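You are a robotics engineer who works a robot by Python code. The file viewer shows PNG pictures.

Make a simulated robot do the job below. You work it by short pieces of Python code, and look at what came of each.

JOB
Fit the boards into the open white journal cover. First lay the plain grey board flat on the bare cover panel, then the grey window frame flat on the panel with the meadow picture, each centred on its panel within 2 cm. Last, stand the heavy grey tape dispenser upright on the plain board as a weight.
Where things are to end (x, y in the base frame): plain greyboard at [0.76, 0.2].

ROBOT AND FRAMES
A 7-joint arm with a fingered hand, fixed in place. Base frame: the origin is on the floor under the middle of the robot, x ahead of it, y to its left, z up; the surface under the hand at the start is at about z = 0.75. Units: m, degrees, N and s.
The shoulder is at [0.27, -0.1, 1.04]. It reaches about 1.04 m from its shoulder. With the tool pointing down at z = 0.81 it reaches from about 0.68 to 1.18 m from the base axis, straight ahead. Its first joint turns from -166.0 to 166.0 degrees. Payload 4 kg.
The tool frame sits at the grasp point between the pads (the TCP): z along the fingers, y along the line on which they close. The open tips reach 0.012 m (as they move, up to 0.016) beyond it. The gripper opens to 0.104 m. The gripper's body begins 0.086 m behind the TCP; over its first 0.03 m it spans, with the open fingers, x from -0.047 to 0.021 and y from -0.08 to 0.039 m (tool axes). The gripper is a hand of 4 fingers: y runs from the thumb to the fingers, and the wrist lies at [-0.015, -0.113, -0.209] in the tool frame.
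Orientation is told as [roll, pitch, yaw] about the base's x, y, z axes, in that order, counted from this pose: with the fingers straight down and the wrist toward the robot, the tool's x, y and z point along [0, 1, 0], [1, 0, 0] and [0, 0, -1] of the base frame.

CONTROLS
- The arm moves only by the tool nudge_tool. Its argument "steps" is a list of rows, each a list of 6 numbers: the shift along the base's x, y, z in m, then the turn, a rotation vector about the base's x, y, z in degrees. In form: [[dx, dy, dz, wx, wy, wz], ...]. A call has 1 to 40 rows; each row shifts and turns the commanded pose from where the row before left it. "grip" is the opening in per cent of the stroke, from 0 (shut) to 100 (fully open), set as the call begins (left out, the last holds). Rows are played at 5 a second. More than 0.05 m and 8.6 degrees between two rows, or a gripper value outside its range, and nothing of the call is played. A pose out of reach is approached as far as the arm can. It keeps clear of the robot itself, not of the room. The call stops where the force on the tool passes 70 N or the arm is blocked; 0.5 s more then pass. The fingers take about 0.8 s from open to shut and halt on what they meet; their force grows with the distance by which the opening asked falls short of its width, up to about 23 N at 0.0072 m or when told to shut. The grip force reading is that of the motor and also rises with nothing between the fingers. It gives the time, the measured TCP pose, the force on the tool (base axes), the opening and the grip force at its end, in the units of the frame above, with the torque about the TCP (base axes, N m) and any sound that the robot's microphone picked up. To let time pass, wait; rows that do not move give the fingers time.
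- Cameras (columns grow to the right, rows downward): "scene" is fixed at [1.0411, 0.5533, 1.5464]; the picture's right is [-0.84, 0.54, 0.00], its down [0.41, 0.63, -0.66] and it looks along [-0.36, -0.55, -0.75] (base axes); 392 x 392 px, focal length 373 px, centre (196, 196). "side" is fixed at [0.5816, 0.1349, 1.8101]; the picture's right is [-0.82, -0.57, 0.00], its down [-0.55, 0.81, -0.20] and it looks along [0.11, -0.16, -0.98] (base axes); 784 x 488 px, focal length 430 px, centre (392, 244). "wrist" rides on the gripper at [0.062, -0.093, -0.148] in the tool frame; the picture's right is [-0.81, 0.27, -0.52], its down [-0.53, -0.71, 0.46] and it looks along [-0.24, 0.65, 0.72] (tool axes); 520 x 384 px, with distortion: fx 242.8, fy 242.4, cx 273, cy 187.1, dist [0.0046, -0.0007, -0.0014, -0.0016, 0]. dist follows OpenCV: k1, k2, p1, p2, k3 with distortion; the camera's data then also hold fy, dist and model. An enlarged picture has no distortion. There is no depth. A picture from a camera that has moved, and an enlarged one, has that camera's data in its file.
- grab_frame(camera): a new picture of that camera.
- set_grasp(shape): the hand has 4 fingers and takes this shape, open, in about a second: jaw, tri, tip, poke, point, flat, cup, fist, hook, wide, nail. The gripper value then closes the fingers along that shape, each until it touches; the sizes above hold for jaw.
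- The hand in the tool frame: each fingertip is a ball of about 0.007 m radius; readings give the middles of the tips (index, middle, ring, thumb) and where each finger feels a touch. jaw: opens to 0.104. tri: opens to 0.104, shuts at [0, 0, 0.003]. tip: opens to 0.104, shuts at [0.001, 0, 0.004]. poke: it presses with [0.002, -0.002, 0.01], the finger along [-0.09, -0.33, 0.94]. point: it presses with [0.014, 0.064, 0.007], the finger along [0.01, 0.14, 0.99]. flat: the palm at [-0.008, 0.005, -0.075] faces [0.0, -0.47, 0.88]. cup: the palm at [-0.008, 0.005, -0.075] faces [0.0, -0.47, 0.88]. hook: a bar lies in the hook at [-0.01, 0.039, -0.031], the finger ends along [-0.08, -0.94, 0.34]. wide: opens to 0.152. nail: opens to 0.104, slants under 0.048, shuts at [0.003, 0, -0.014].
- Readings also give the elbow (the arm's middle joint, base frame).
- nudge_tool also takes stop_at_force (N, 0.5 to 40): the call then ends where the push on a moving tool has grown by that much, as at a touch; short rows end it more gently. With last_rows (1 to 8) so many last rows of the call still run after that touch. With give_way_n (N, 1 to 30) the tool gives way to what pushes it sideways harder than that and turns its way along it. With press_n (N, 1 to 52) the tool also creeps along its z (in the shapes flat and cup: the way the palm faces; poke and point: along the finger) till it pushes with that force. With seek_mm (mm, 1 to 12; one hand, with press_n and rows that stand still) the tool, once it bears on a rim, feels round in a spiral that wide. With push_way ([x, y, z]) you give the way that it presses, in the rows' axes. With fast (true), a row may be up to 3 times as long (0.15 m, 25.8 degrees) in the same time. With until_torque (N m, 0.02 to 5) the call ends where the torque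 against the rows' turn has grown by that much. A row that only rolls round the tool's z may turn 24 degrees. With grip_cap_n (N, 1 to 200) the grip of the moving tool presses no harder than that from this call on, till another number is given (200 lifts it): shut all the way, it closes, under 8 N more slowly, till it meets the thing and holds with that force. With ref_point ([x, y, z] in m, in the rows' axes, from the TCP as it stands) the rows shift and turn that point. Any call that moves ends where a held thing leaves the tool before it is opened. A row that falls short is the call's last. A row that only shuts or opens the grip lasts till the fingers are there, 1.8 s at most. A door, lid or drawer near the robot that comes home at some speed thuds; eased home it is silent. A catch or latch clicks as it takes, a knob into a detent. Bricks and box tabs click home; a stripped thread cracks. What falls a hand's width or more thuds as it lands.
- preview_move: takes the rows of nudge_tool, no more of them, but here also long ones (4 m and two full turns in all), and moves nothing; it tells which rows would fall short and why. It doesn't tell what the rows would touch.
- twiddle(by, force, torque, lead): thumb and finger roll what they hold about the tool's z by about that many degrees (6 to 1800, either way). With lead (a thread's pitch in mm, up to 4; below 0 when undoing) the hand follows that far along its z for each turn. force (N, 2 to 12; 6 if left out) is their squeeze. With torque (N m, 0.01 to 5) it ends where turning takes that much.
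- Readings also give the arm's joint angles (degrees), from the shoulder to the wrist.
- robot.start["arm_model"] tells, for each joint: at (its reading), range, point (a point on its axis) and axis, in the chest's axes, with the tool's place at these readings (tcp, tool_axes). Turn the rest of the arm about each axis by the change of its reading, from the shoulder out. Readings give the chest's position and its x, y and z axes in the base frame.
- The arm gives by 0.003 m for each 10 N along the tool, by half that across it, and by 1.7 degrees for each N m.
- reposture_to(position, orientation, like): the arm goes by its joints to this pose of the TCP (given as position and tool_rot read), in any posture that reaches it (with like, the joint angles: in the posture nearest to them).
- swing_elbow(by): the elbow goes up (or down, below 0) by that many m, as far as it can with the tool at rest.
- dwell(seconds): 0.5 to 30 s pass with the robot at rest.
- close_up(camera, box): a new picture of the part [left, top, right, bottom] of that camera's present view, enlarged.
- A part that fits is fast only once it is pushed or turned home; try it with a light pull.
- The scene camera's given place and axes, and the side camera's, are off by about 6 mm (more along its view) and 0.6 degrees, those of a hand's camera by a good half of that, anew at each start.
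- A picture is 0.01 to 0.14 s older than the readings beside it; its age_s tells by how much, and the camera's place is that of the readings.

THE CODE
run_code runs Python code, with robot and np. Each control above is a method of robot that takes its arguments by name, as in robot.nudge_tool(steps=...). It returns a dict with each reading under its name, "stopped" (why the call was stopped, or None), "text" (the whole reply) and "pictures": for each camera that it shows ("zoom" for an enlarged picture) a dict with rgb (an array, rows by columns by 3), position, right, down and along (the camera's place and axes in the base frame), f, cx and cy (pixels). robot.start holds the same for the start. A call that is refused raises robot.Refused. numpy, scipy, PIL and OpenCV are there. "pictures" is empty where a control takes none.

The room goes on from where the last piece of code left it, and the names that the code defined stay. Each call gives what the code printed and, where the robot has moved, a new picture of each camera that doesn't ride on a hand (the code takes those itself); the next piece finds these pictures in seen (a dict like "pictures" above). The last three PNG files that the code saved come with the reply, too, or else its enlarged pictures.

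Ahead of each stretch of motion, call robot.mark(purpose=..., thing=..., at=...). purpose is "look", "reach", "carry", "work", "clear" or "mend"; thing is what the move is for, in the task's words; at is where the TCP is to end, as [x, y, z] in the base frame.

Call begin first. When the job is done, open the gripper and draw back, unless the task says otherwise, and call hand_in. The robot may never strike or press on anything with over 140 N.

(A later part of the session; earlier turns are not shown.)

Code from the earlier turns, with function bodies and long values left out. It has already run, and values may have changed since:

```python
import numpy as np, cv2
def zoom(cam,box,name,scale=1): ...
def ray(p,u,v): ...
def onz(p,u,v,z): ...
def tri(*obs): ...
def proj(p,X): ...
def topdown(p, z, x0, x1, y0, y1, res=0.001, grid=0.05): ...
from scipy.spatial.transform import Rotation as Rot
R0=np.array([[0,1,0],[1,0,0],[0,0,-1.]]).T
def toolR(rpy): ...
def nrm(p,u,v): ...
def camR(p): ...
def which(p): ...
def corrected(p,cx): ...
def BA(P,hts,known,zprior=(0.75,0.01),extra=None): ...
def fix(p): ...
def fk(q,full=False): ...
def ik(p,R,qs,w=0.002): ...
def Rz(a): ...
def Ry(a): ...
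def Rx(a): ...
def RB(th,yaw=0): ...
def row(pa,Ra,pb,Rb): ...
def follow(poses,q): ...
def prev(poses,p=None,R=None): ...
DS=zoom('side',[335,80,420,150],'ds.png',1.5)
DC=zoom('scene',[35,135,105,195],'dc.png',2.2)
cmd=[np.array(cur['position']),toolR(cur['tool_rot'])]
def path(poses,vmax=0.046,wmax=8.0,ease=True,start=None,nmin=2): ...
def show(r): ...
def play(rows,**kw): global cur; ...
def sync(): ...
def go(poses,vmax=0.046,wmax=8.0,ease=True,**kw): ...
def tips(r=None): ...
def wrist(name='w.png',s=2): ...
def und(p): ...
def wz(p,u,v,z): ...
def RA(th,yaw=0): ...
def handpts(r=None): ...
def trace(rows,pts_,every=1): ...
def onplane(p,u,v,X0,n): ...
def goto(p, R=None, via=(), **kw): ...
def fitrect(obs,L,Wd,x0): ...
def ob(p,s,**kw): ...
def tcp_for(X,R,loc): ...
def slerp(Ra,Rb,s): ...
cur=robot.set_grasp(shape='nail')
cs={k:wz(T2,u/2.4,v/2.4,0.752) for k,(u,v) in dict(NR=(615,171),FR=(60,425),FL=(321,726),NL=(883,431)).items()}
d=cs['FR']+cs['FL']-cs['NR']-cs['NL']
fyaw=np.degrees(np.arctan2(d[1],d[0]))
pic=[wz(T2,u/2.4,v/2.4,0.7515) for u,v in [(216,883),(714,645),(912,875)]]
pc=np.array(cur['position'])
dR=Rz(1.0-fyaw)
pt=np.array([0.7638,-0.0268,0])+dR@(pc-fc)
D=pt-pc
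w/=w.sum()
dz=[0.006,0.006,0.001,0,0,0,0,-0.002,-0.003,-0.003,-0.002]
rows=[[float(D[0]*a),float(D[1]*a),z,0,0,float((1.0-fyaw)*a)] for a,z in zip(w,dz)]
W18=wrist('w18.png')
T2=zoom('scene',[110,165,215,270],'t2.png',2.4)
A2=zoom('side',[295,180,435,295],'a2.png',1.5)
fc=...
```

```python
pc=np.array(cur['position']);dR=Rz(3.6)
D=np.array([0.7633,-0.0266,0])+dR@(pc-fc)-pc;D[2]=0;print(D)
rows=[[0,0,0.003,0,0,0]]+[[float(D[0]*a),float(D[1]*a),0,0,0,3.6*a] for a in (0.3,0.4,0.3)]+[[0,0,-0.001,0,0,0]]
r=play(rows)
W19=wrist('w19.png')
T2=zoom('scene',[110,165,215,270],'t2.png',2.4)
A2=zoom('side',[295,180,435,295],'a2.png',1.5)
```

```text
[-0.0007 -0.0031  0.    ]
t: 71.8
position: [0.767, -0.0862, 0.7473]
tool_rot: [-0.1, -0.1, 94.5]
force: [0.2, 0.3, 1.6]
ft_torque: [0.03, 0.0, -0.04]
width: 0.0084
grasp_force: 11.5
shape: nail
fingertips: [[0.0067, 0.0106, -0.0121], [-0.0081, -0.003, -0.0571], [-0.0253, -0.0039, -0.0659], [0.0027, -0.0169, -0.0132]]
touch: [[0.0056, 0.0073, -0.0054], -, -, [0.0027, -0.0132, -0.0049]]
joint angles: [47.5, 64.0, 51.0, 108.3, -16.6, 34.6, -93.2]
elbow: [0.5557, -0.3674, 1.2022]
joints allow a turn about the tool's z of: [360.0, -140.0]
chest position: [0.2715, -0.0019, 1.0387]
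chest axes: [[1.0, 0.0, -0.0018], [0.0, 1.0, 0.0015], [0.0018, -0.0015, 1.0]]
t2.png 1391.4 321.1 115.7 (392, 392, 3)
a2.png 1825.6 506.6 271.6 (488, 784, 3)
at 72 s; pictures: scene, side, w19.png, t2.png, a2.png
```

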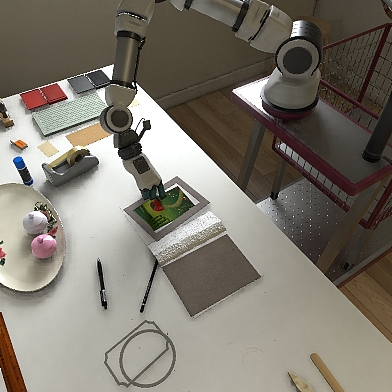

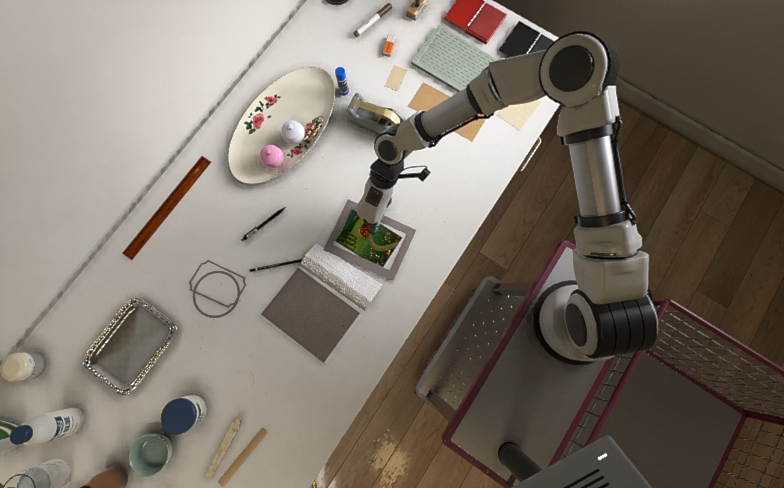

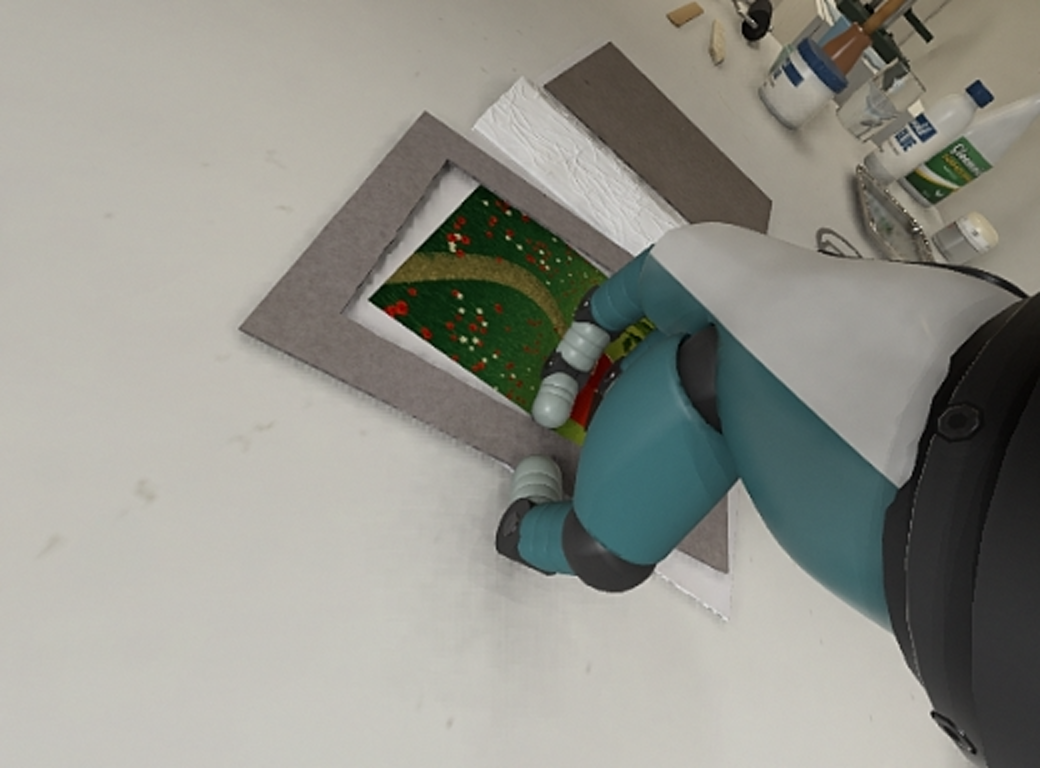

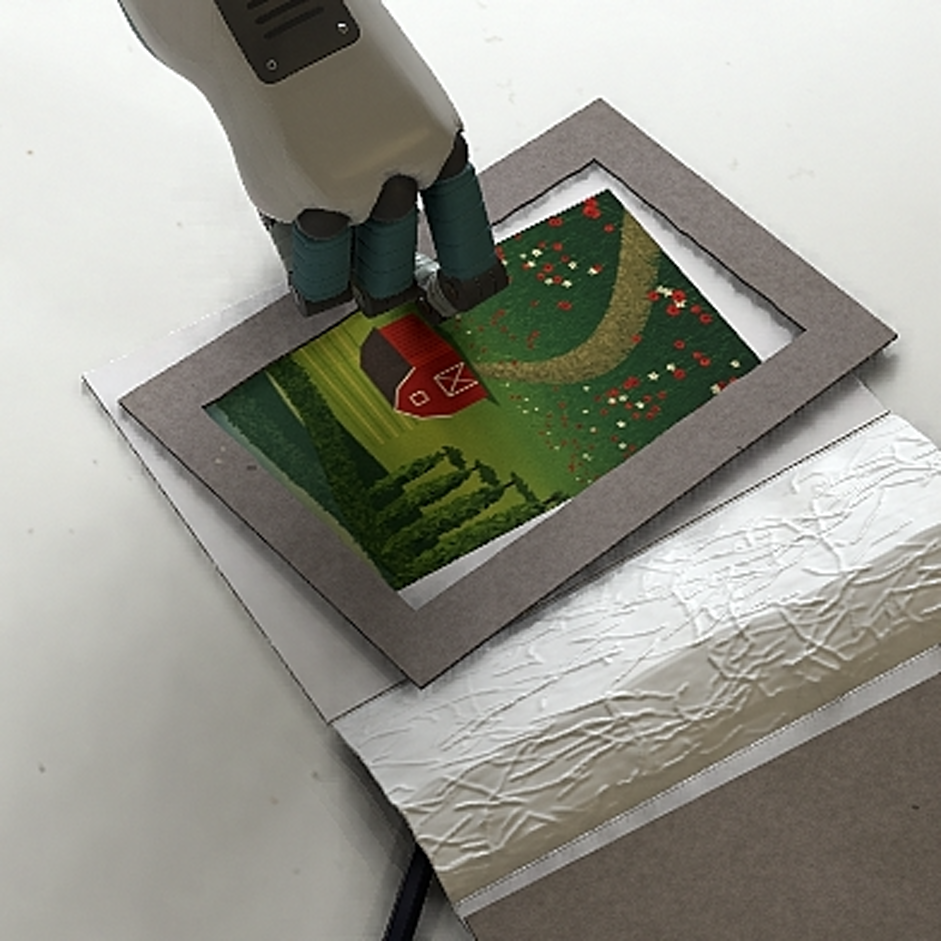

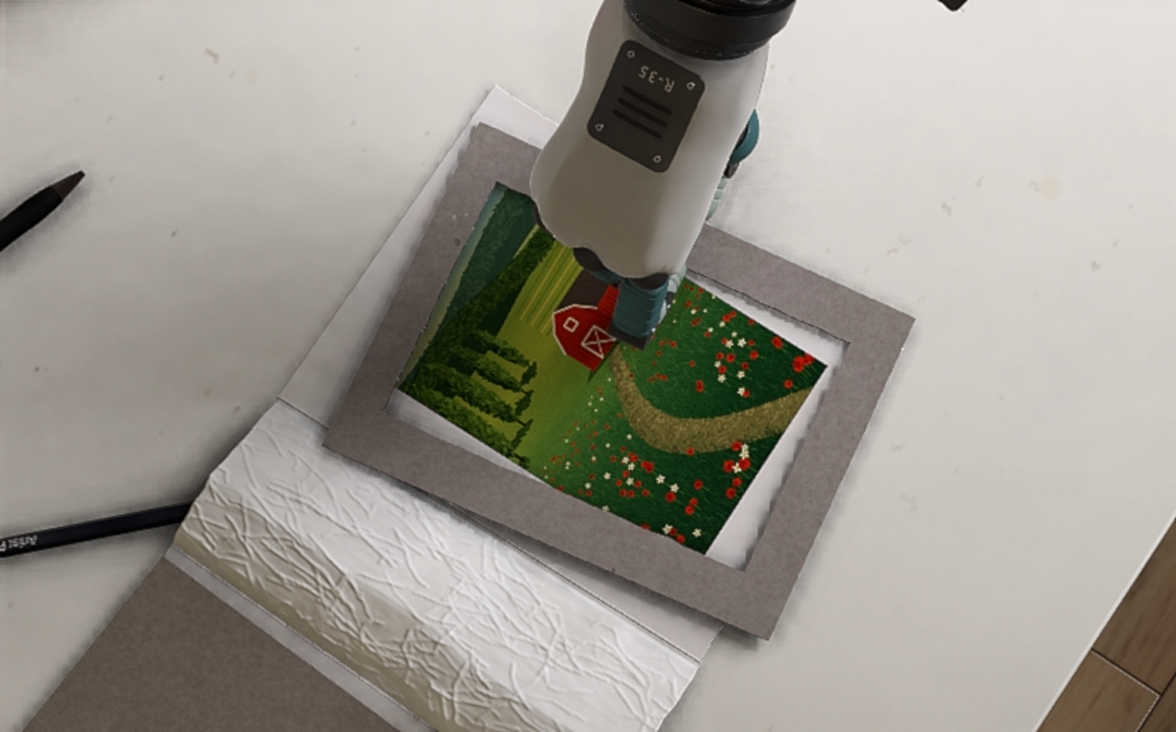

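```python
fc,fR,fC=fitrect(ob(W19,2,NR=(239,328),NL=(425,111),FR=(728,572))+ob(T2,2.4,NR=(600,98),FR=(119,403),FL=(420,686),NL=(897,335))+ob(A2,1.5,FR=(481,122),NR=(914,319),FL=(323,444),NL=(769,640)),0.192,0.143,np.array([0.76,-0.02,0.755,0,0,0]))
print('print corner',wz(A2,826/1.5,366/1.5,0.7525),'was',wz(A2,821/1.5,371/1.5,0.7525))
T3=zoom('wrist',[250,195,315,260],'t3.png',2)
```

```text
centre [ 0.7518 -0.0297  0.7549] rpy [ 1.1 -0.   9.6] rms mm 0.91
NR [ 0.6691 -0.1162  0.7536]
NL [0.6452 0.0248 0.7562]
FR [ 0.8584 -0.0841  0.7536]
FL [0.8345 0.0569 0.7562]
print corner [ 0.6882 -0.079   0.7525] was [ 0.6887 -0.0762  0.7525]
t3.png 1435.2 203.6 -47.0 (385, 520, 3)
at 72 s; pictures: t3.png
```

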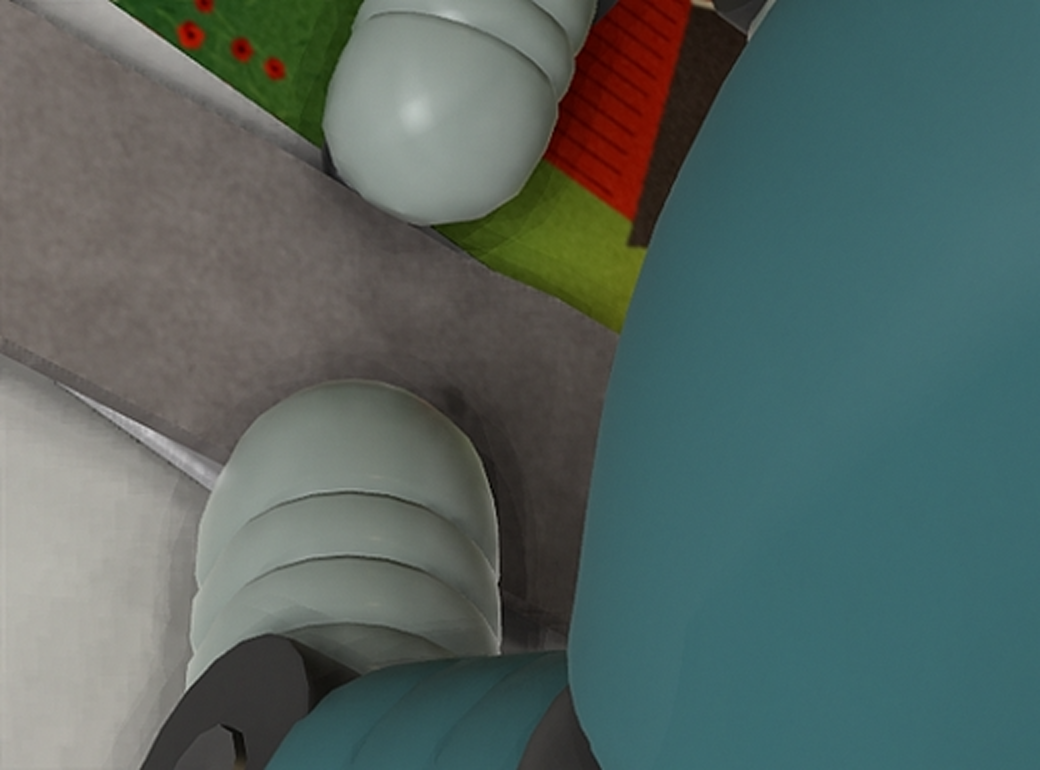

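```python
robot.mark(purpose='mend',thing='grey window frame',at=[0.768,-0.084,0.748])
rows=[[0,0,0.002,0,0,0]]+[[0.001*a,0.002*a,0,0,0,-6*a] for a in (0.2,0.3,0.3,0.2)]
r=play(rows,grip_cap_n=6)
W20=wrist('w20.png')
T2=zoom('scene',[110,165,215,270],'t2.png',2.4)
A2=zoom('side',[295,180,435,295],'a2.png',1.5)
```

```text
t: 73.4
position: [0.7685, -0.0847, 0.749]
tool_rot: [0.0, 0.2, 88.6]
force: [0.0, -1.1, -0.1]
ft_torque: [-0.02, 0.01, -0.01]
width: 0.0081
grasp_force: 5.7
shape: nail
fingertips: [[0.0029, 0.012, -0.0109], [-0.0081, -0.003, -0.0571], [-0.0253, -0.0039, -0.0659], [0.0024, -0.0182, -0.0134]]
touch: [[-0.0008, 0.0071, -0.0057], -, -, [-0.0009, -0.0139, -0.0052]]
joint angles: [47.7, 62.6, 50.2, 110.4, -15.1, 29.7, -89.7]
elbow: [0.5544, -0.3659, 1.2109]
joints allow a turn about the tool's z of: [360.0, -150.0]
chest position: [0.2715, -0.0019, 1.0387]
chest axes: [[1.0, 0.0, -0.0019], [0.0, 1.0, 0.0015], [0.0019, -0.0015, 1.0]]
t2.png 1391.4 321.1 115.7 (392, 392, 3)
a2.png 1825.6 506.6 271.6 (488, 784, 3)
at 74 s; pictures: scene, side, w20.png, t2.png, a2.png
```

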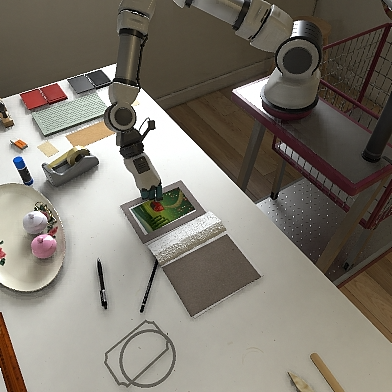

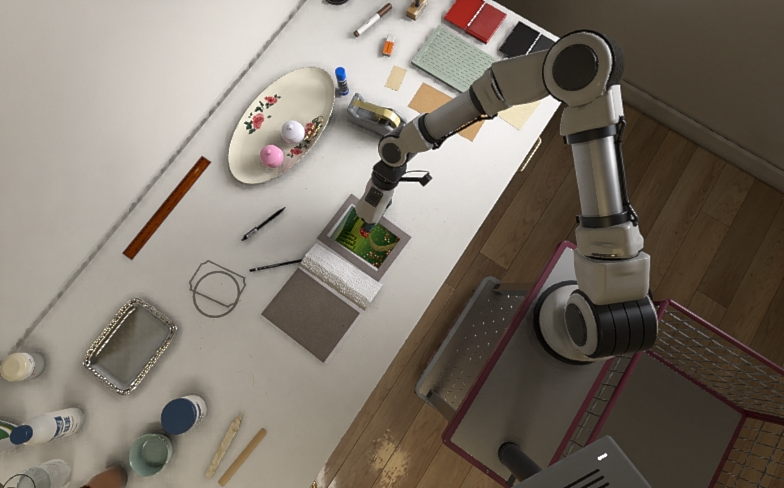

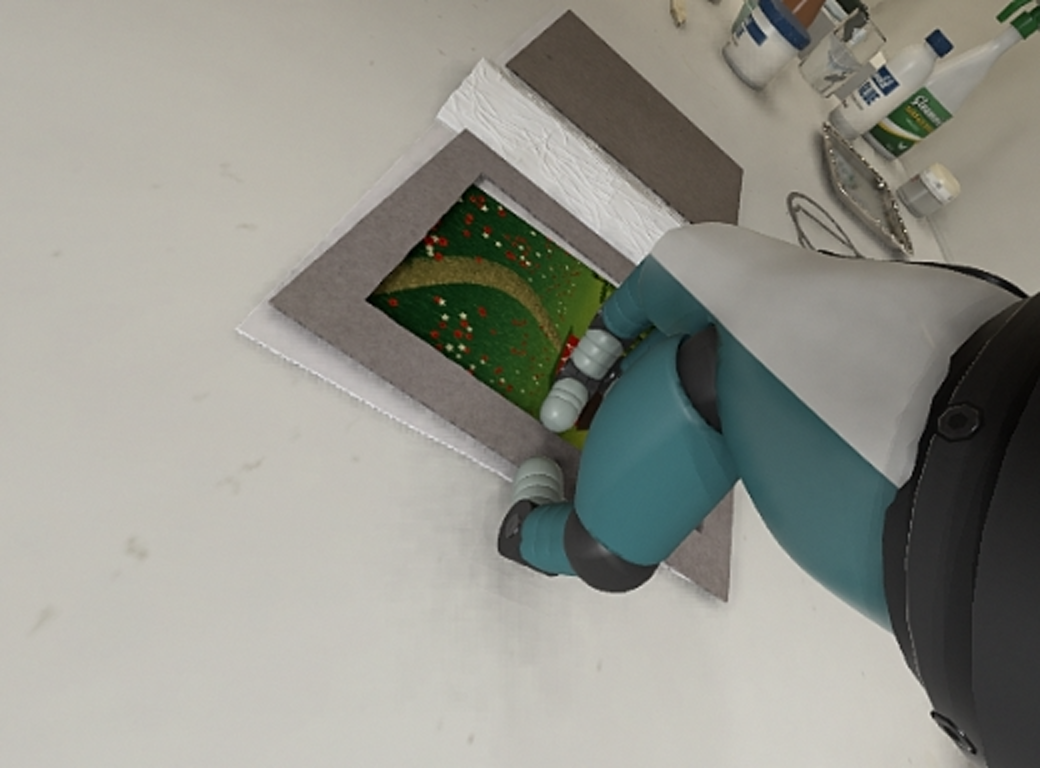

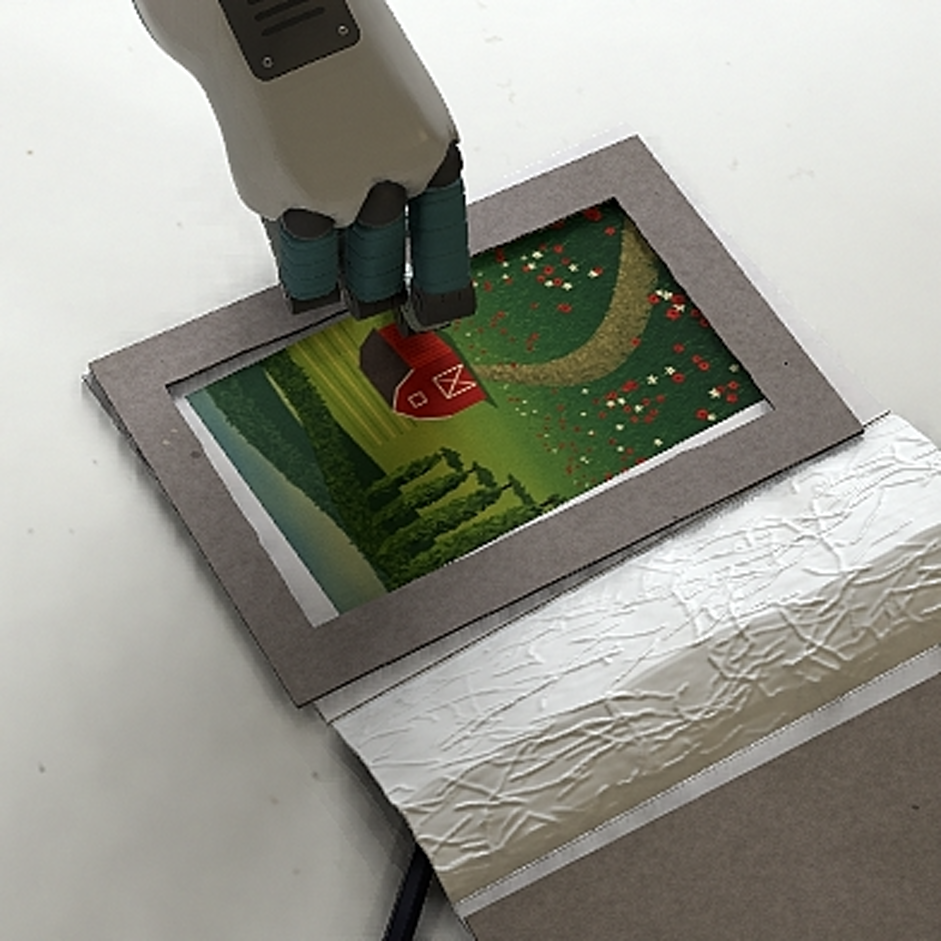

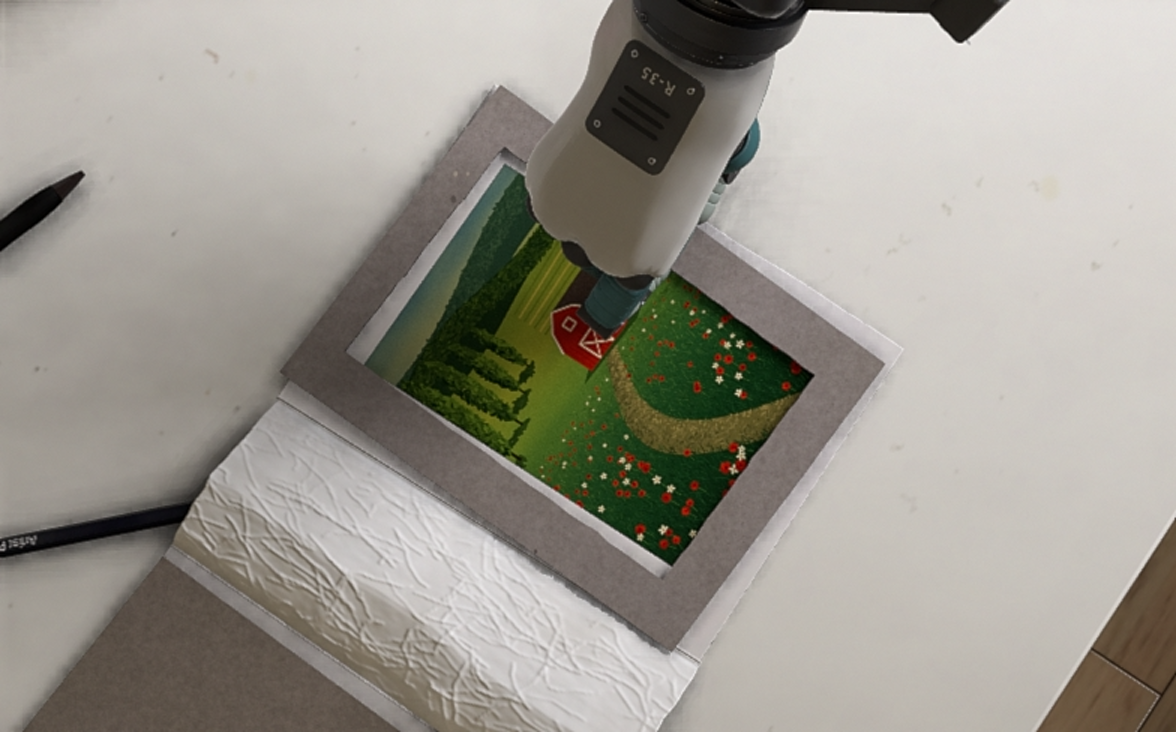

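```python
fc,fR,fC=fitrect(ob(W20,2,NR=(269,302),NL=(467,129),FR=(727,601))+ob(T2,2.4,NR=(638,134),FR=(88,363),FL=(298,706),NL=(864,431))+ob(A2,1.5,FR=(501,86),NR=(884,364),FL=(281,371),NL=(671,651)),0.192,0.143,np.array([0.76,-0.02,0.755,0,0,0]))
fyaw=Rot.from_matrix(fR).as_euler('xyz',degrees=True)[2]
pc=np.array(cur['position']);da=float(0.8-fyaw);dR=Rz(da)
D=np.array([0.7635,-0.0272,0])+dR@(pc-fc)-pc;D[2]=0;print(D,da)
rows=[[float(D[0]*a),float(D[1]*a),0,0,0,da*a] for a in (0.3,0.4,0.3)]+[[0,0,-0.001,0,0,0]]
r=play(rows)
W21=wrist('w21.png')
T2=zoom('scene',[110,165,215,270],'t2.png',2.4)
A2=zoom('side',[295,180,435,295],'a2.png',1.5)
```

```text
centre [ 0.7675 -0.026   0.7545] rpy [-0.8  0.9 -2.6] rms mm 1.16
NR [ 0.6684 -0.0931  0.7569]
NL [0.6748 0.0497 0.7549]
FR [ 0.8602 -0.1018  0.754 ]
FL [0.8666 0.0411 0.752 ]
[-0.0005 -0.001   0.    ] 3.3773669452823025
t: 74.6
position: [0.7673, -0.0849, 0.748]
tool_rot: [0.1, -0.1, 91.7]
force: [-0.1, 0.8, -1.0]
ft_torque: [0.01, 0.0, 0.05]
width: 0.008
grasp_force: 5.6
shape: nail
fingertips: [[0.0029, 0.012, -0.0109], [-0.0081, -0.003, -0.0571], [-0.0253, -0.0039, -0.0659], [0.0024, -0.0182, -0.0134]]
touch: [[-0.0001, 0.0073, -0.0051], -, -, [-0.001, -0.013, -0.0044]]
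joint angles: [47.7, 63.5, 50.7, 109.1, -15.9, 32.6, -91.6]
elbow: [0.5576, -0.3668, 1.2074]
joints allow a turn about the tool's z of: [360.0, -150.0]
chest position: [0.2715, -0.0019, 1.0387]
chest axes: [[1.0, 0.0, -0.0019], [0.0, 1.0, 0.0015], [0.0019, -0.0015, 1.0]]
t2.png 1391.4 321.1 115.7 (392, 392, 3)
a2.png 1825.6 506.6 271.6 (488, 784, 3)
at 75 s; pictures: scene, side, w21.png, t2.png, a2.png
```

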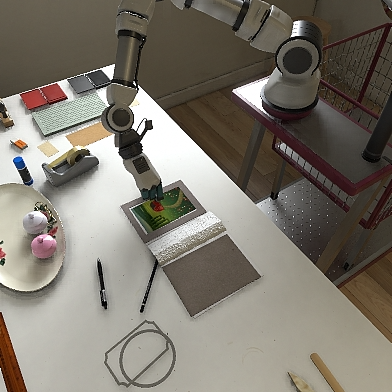

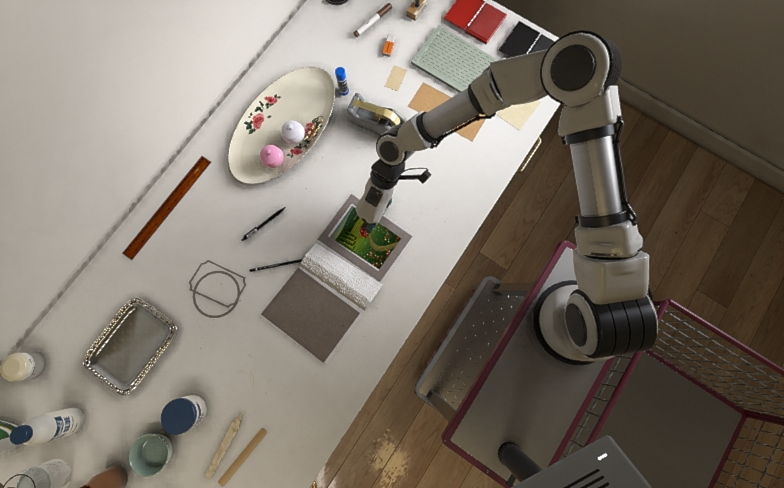

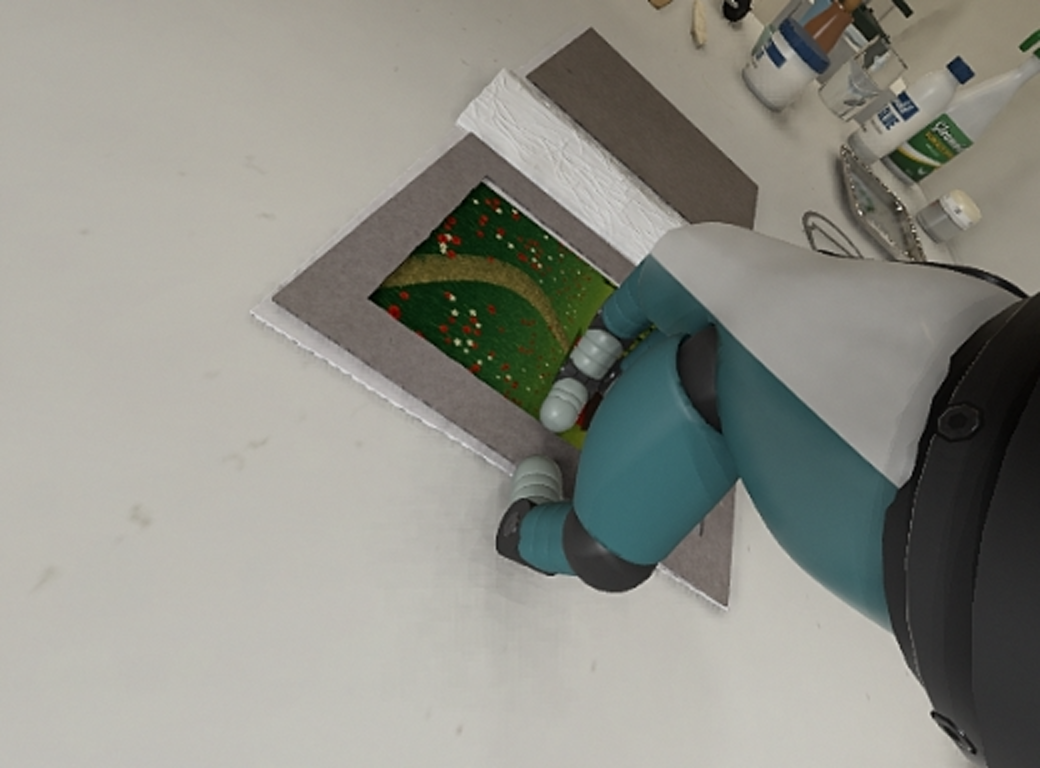

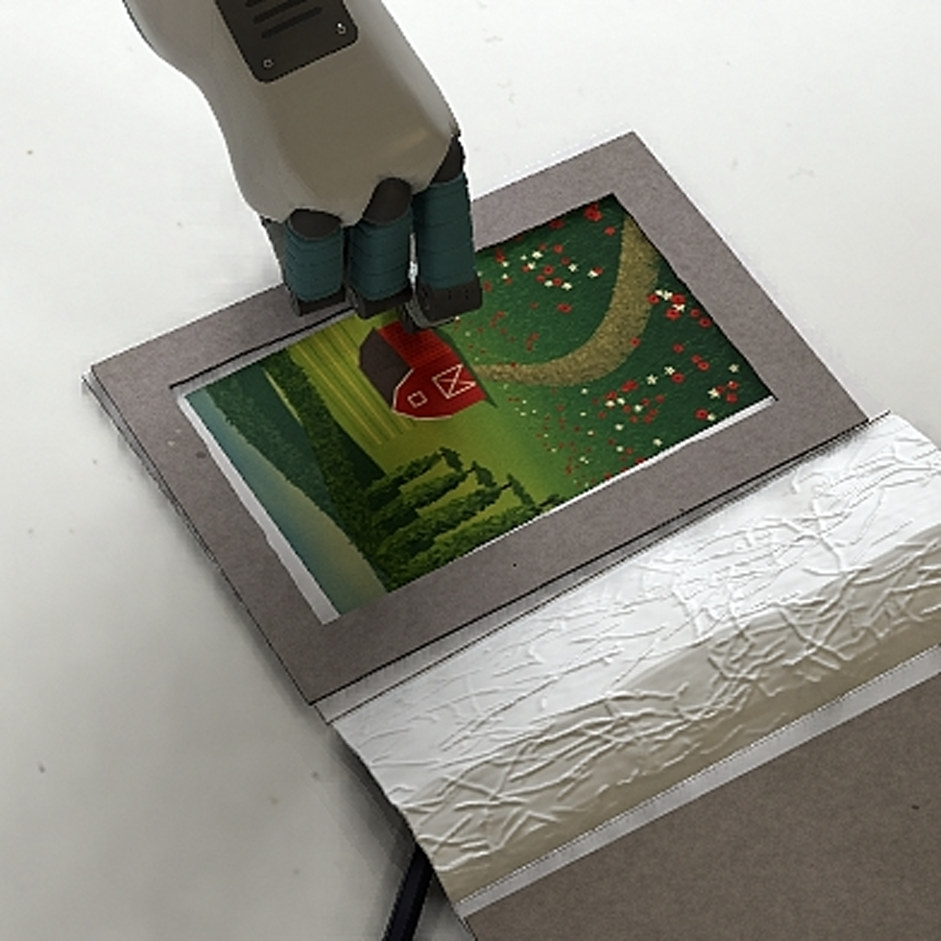

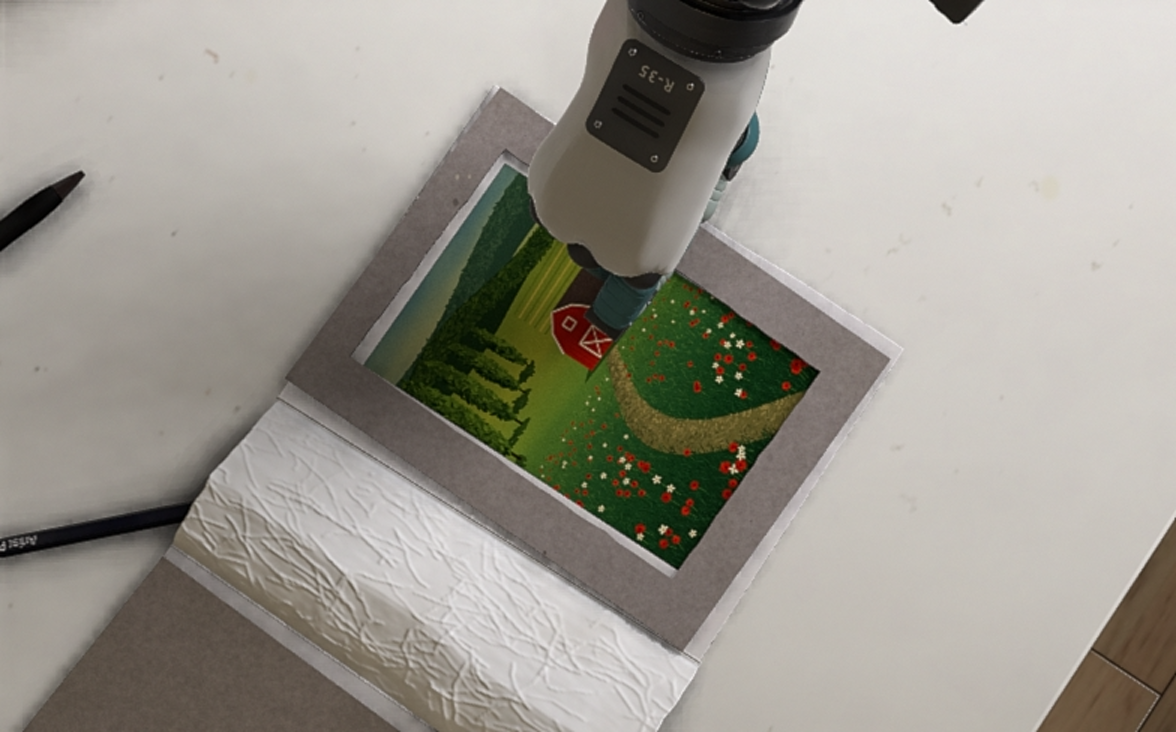

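```python
for k,(a,b) in dict(knobFL=((300,300),(215,515)),knobFR=((378,145),(118,412)),tapeR=((357,197),(141,441)),tapeL=((324,262),(180,486)),botFL=((290,420),(250,700)),botNL=((805,640),(788,420)),notchN=((692,483),(617,322)),notchF=((588,455),(515,402)),tapeonL=((637,363),(497,268)),tapeonR=((668,298),(455,229)),dip=((385,385),(330,543))).items():
    x,e=tri((fix(DS),a[0]/1.5,a[1]/1.5),(fix(DC),b[0]/2.2,b[1]/2.2));print(k,x,round(e[0],4))
print('left wall foot',wz(DS,300/1.5,430/1.5,0.751),wz(DS,795/1.5,640/1.5,0.751),wz(DC,270/2.2,702/2.2,0.751),wz(DC,785/2.2,422/2.2,0.751))
robot.mark(purpose='clear',thing='grey window frame',at=[0.767,-0.085,0.785])
r=play([[0]*6,[0]*6,[0]*6,[0,0,0.005,0,0,0],[0,0,0.012,0,0,0],[0,0,0.012,0,0,0],[0,0,0.008,0,0,0]],grip=34,grip_cap_n=200)
W22=wrist('w22.png')
T2=zoom('scene',[110,165,215,270],'t2.png',2.4)
A2=zoom('side',[295,180,435,295],'a2.png',1.5)
```

```text
knobFL [ 0.9782 -0.2716  0.8086] 0.001
knobFR [ 0.9859 -0.3159  0.8089] 0.0011
tapeR [ 0.9836 -0.3027  0.8085] 0.0002
tapeL [ 0.9807 -0.2844  0.8078] 0.0004
botFL [ 0.9851 -0.2665  0.754 ] 0.0014
botNL [ 0.8421 -0.29    0.751 ] 0.0001
notchN [ 0.8753 -0.2887  0.8018] 0.0003
notchF [ 0.9037 -0.2846  0.7933] 0.001
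tapeonL [ 0.8969 -0.2978  0.823 ] 0.0003
tapeonR [ 0.9002 -0.3159  0.8231] 0.0003
dip [ 0.9568 -0.2739  0.7856] 0.0009
left wall foot [ 0.9812 -0.2658  0.751 ] [ 0.8443 -0.2887  0.751 ] [ 0.9821 -0.2679  0.751 ] [ 0.843  -0.2896  0.751 ]
t: 77.1
position: [0.7684, -0.0855, 0.7853]
tool_rot: [0.1, -0.1, 91.7]
force: [0.2, 0.3, -1.0]
ft_torque: [0.03, 0.0, -0.03]
width: 0.0353
grasp_force: 0.1
shape: nail
fingertips: [[0.0029, 0.0248, -0.0149], [-0.009, -0.0048, -0.0485], [-0.0248, -0.0068, -0.055], [0.0025, -0.0265, -0.0159]]
joint angles: [49.2, 60.0, 53.4, 110.0, -14.2, 35.1, -90.6]
elbow: [0.5438, -0.3653, 1.2325]
joints allow a turn about the tool's z of: [360.0, -150.0]
chest position: [0.2715, -0.0019, 1.0387]
chest axes: [[1.0, 0.0, -0.0019], [0.0, 1.0, 0.0015], [0.0019, -0.0015, 1.0]]
t2.png 1391.4 321.1 115.7 (392, 392, 3)
a2.png 1825.6 506.6 271.6 (488, 784, 3)
at 77 s; pictures: scene, side, w22.png, t2.png, a2.png
```

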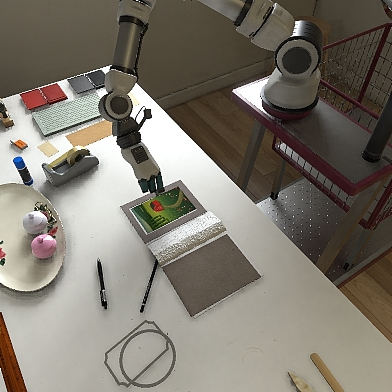

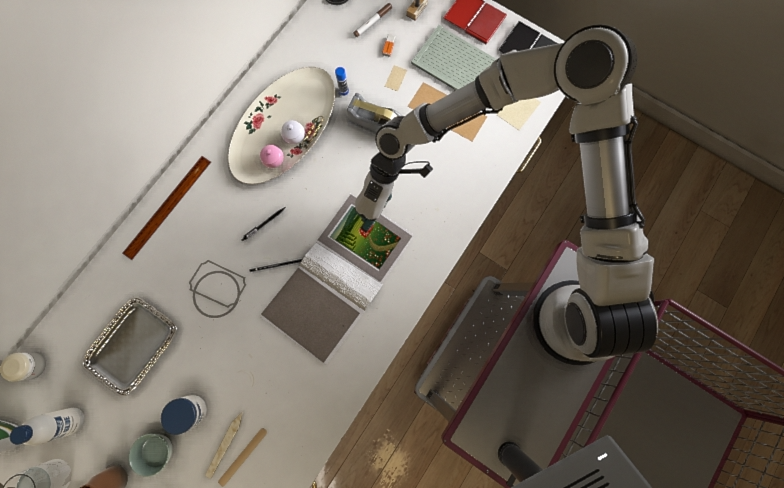

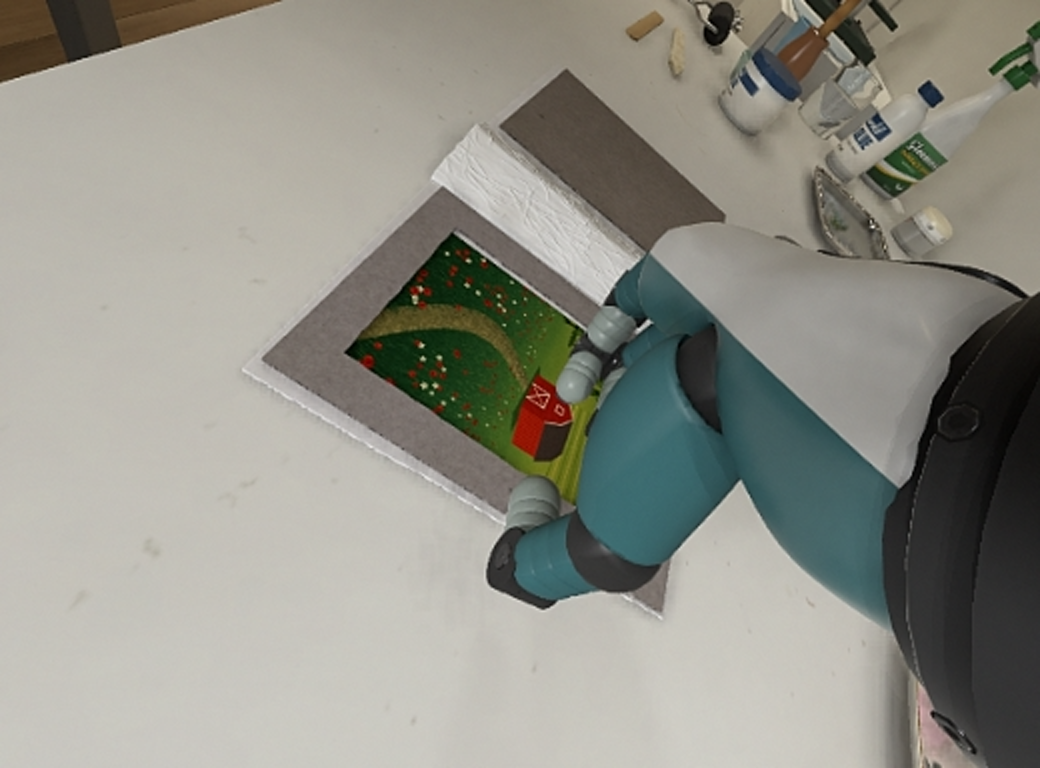

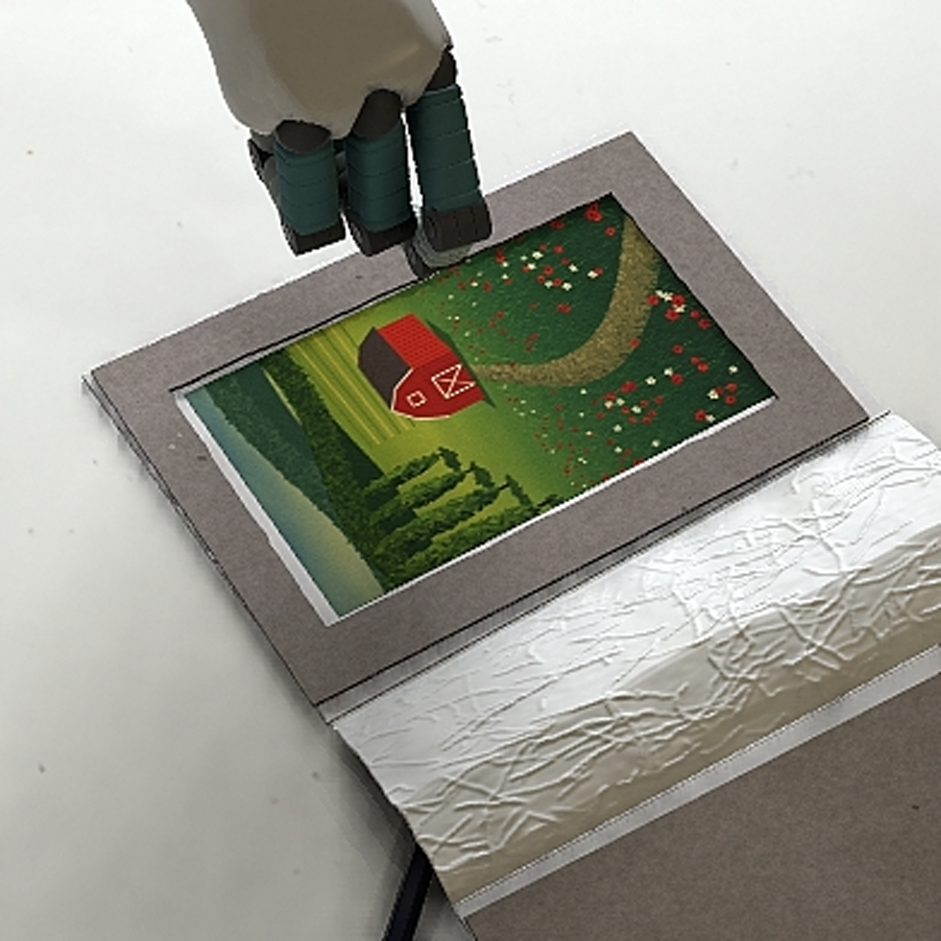

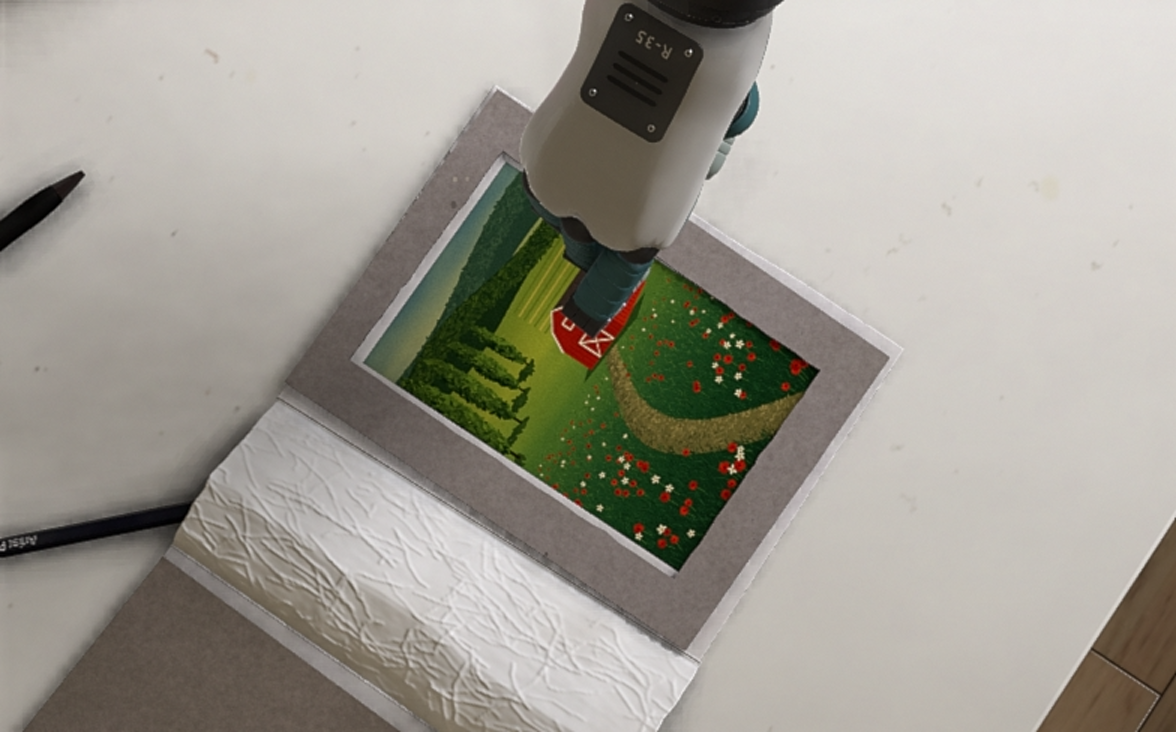

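```python
robot.mark(purpose='reach',thing='grey tape dispenser',at=[0.912,-0.3055,0.776])
cur=robot.set_grasp(shape='jaw');print(cur['fingertips'],cur['position'])
Rd=Rz(99)@R0
off=cmd[0]-np.array(cur['position']);print(off)
cmd[1]=toolR(cur['tool_rot'])
poses=[([0.815,-0.15,0.85],Rz(94)@R0),([0.895,-0.28,0.868],Rz(98)@R0),([0.912,-0.3055,0.84],Rd),([0.912,-0.3055,0.776],Rd)]
rows=path([(np.array(a)+off,b) for a,b in poses],vmax=0.028)
p,R=np.array(cur['position']),cmd[1]
for w in rows:
    p=p+np.array(w[:3]);R=Rot.from_rotvec(w[3:],degrees=True).as_matrix()@R
    print(np.round(p,3),'thumb',np.round(p+R@[0,-0.06,0.01],3),'middle',np.round(p+R@[-0.011,0.06,0.012],3))
print(robot.preview_move(steps=rows)['text'])
```

```text
[[0.006, 0.0562, 0.0041], [-0.0112, 0.0557, 0.0038], [-0.0272, 0.0504, 0.0024], [0.0002, -0.0585, 0.0013]] [0.7683, -0.0855, 0.785]
[-0.0008 -0.0006  0.0011]
[ 0.773 -0.091  0.794] thumb [ 0.775 -0.151  0.783] middle [ 0.782 -0.031  0.782]
[ 0.782 -0.103  0.81 ] thumb [ 0.784 -0.163  0.8  ] middle [ 0.79  -0.042  0.798]
[ 0.793 -0.119  0.829] thumb [ 0.797 -0.179  0.819] middle [ 0.801 -0.059  0.817]
[ 0.807 -0.138  0.845] thumb [ 0.811 -0.198  0.835] middle [ 0.814 -0.077  0.833]
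[ 0.822 -0.16   0.853] thumb [ 0.826 -0.22   0.843] middle [ 0.828 -0.099  0.841]
[ 0.836 -0.183  0.858] thumb [ 0.841 -0.243  0.848] middle [ 0.842 -0.122  0.846]
[ 0.85  -0.207  0.862] thumb [ 0.856 -0.266  0.852] middle [ 0.855 -0.146  0.85 ]
[ 0.864 -0.23   0.865] thumb [ 0.871 -0.29   0.855] middle [ 0.869 -0.169  0.853]
[ 0.879 -0.254  0.867] thumb [ 0.886 -0.313  0.857] middle [ 0.882 -0.193  0.855]
[ 0.893 -0.277  0.868] thumb [ 0.902 -0.337  0.858] middle [ 0.896 -0.217  0.856]
[ 0.907 -0.298  0.856] thumb [ 0.916 -0.357  0.846] middle [ 0.909 -0.237  0.844]
[ 0.912 -0.305  0.832] thumb [ 0.921 -0.365  0.822] middle [ 0.913 -0.245  0.82 ]
[ 0.912 -0.305  0.804] thumb [ 0.921 -0.365  0.794] middle [ 0.913 -0.245  0.792]
[ 0.912 -0.305  0.785] thumb [ 0.921 -0.365  0.775] middle [ 0.913 -0.245  0.773]
[ 0.912 -0.305  0.776] thumb [ 0.921 -0.365  0.766] middle [ 0.913 -0.245  0.764]
every row is in reach
fingertips at the last pose, as now bent (base frame): [[0.897, -0.251, 0.771], [0.914, -0.25, 0.771], [0.93, -0.251, 0.773], [0.921, -0.364, 0.774]]
at 78 s; pictures: scene, side
```

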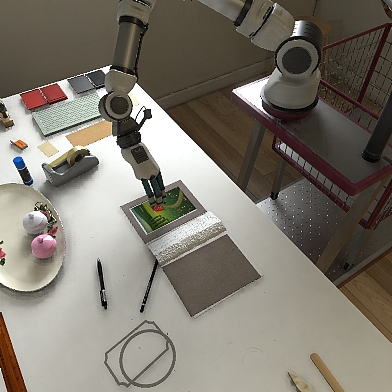

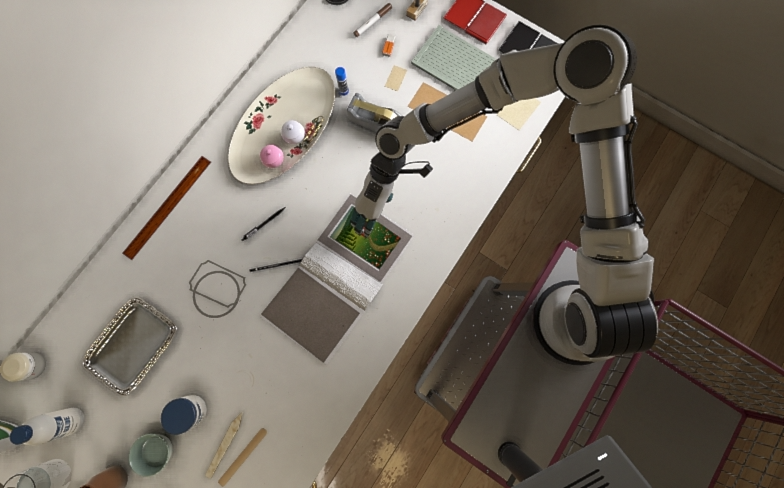

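```python
r=play(rows,grip=92)
print(tips())
W23=wrist('w23.png')
T2=zoom('scene',[25,95,125,195],'t2.png',2.4)
A2=zoom('side',[325,60,440,160],'a2.png',1.5)
```

```text
t: 81.5
position: [0.9137, -0.3071, 0.7769]
tool_rot: [0.0, 0.5, 99.0]
force: [-0.4, 0.3, -0.4]
ft_torque: [-0.03, 0.01, -0.01]
width: 0.0958
grasp_force: 0.0
shape: jaw
fingertips: [[0.006, 0.0549, 0.0038], [-0.0112, 0.0557, 0.0038], [-0.027, 0.0562, -0.0002], [0.0, -0.0553, 0.0026]]
joint angles: [45.1, 76.6, 50.7, 56.3, -17.9, 77.6, -111.4]
elbow: [0.5891, -0.3746, 1.1173]
joints allow a turn about the tool's z of: [300.0, -70.0]
chest position: [0.2716, -0.0022, 1.0387]
chest axes: [[1.0, 0.0, -0.002], [0.0, 1.0, 0.0018], [0.002, -0.0018, 1.0]]
[[ 0.8992 -0.2538  0.7726]
 [ 0.9161 -0.2504  0.7726]
 [ 0.9316 -0.2474  0.7766]
 [ 0.9224 -0.3617  0.7748]]
t2.png 1460.9 670.3 395.9 (392, 392, 3)
a2.png 2099.4 438.4 897.9 (488, 784, 3)
at 82 s; pictures: scene, side, w23.png, t2.png, a2.png
```

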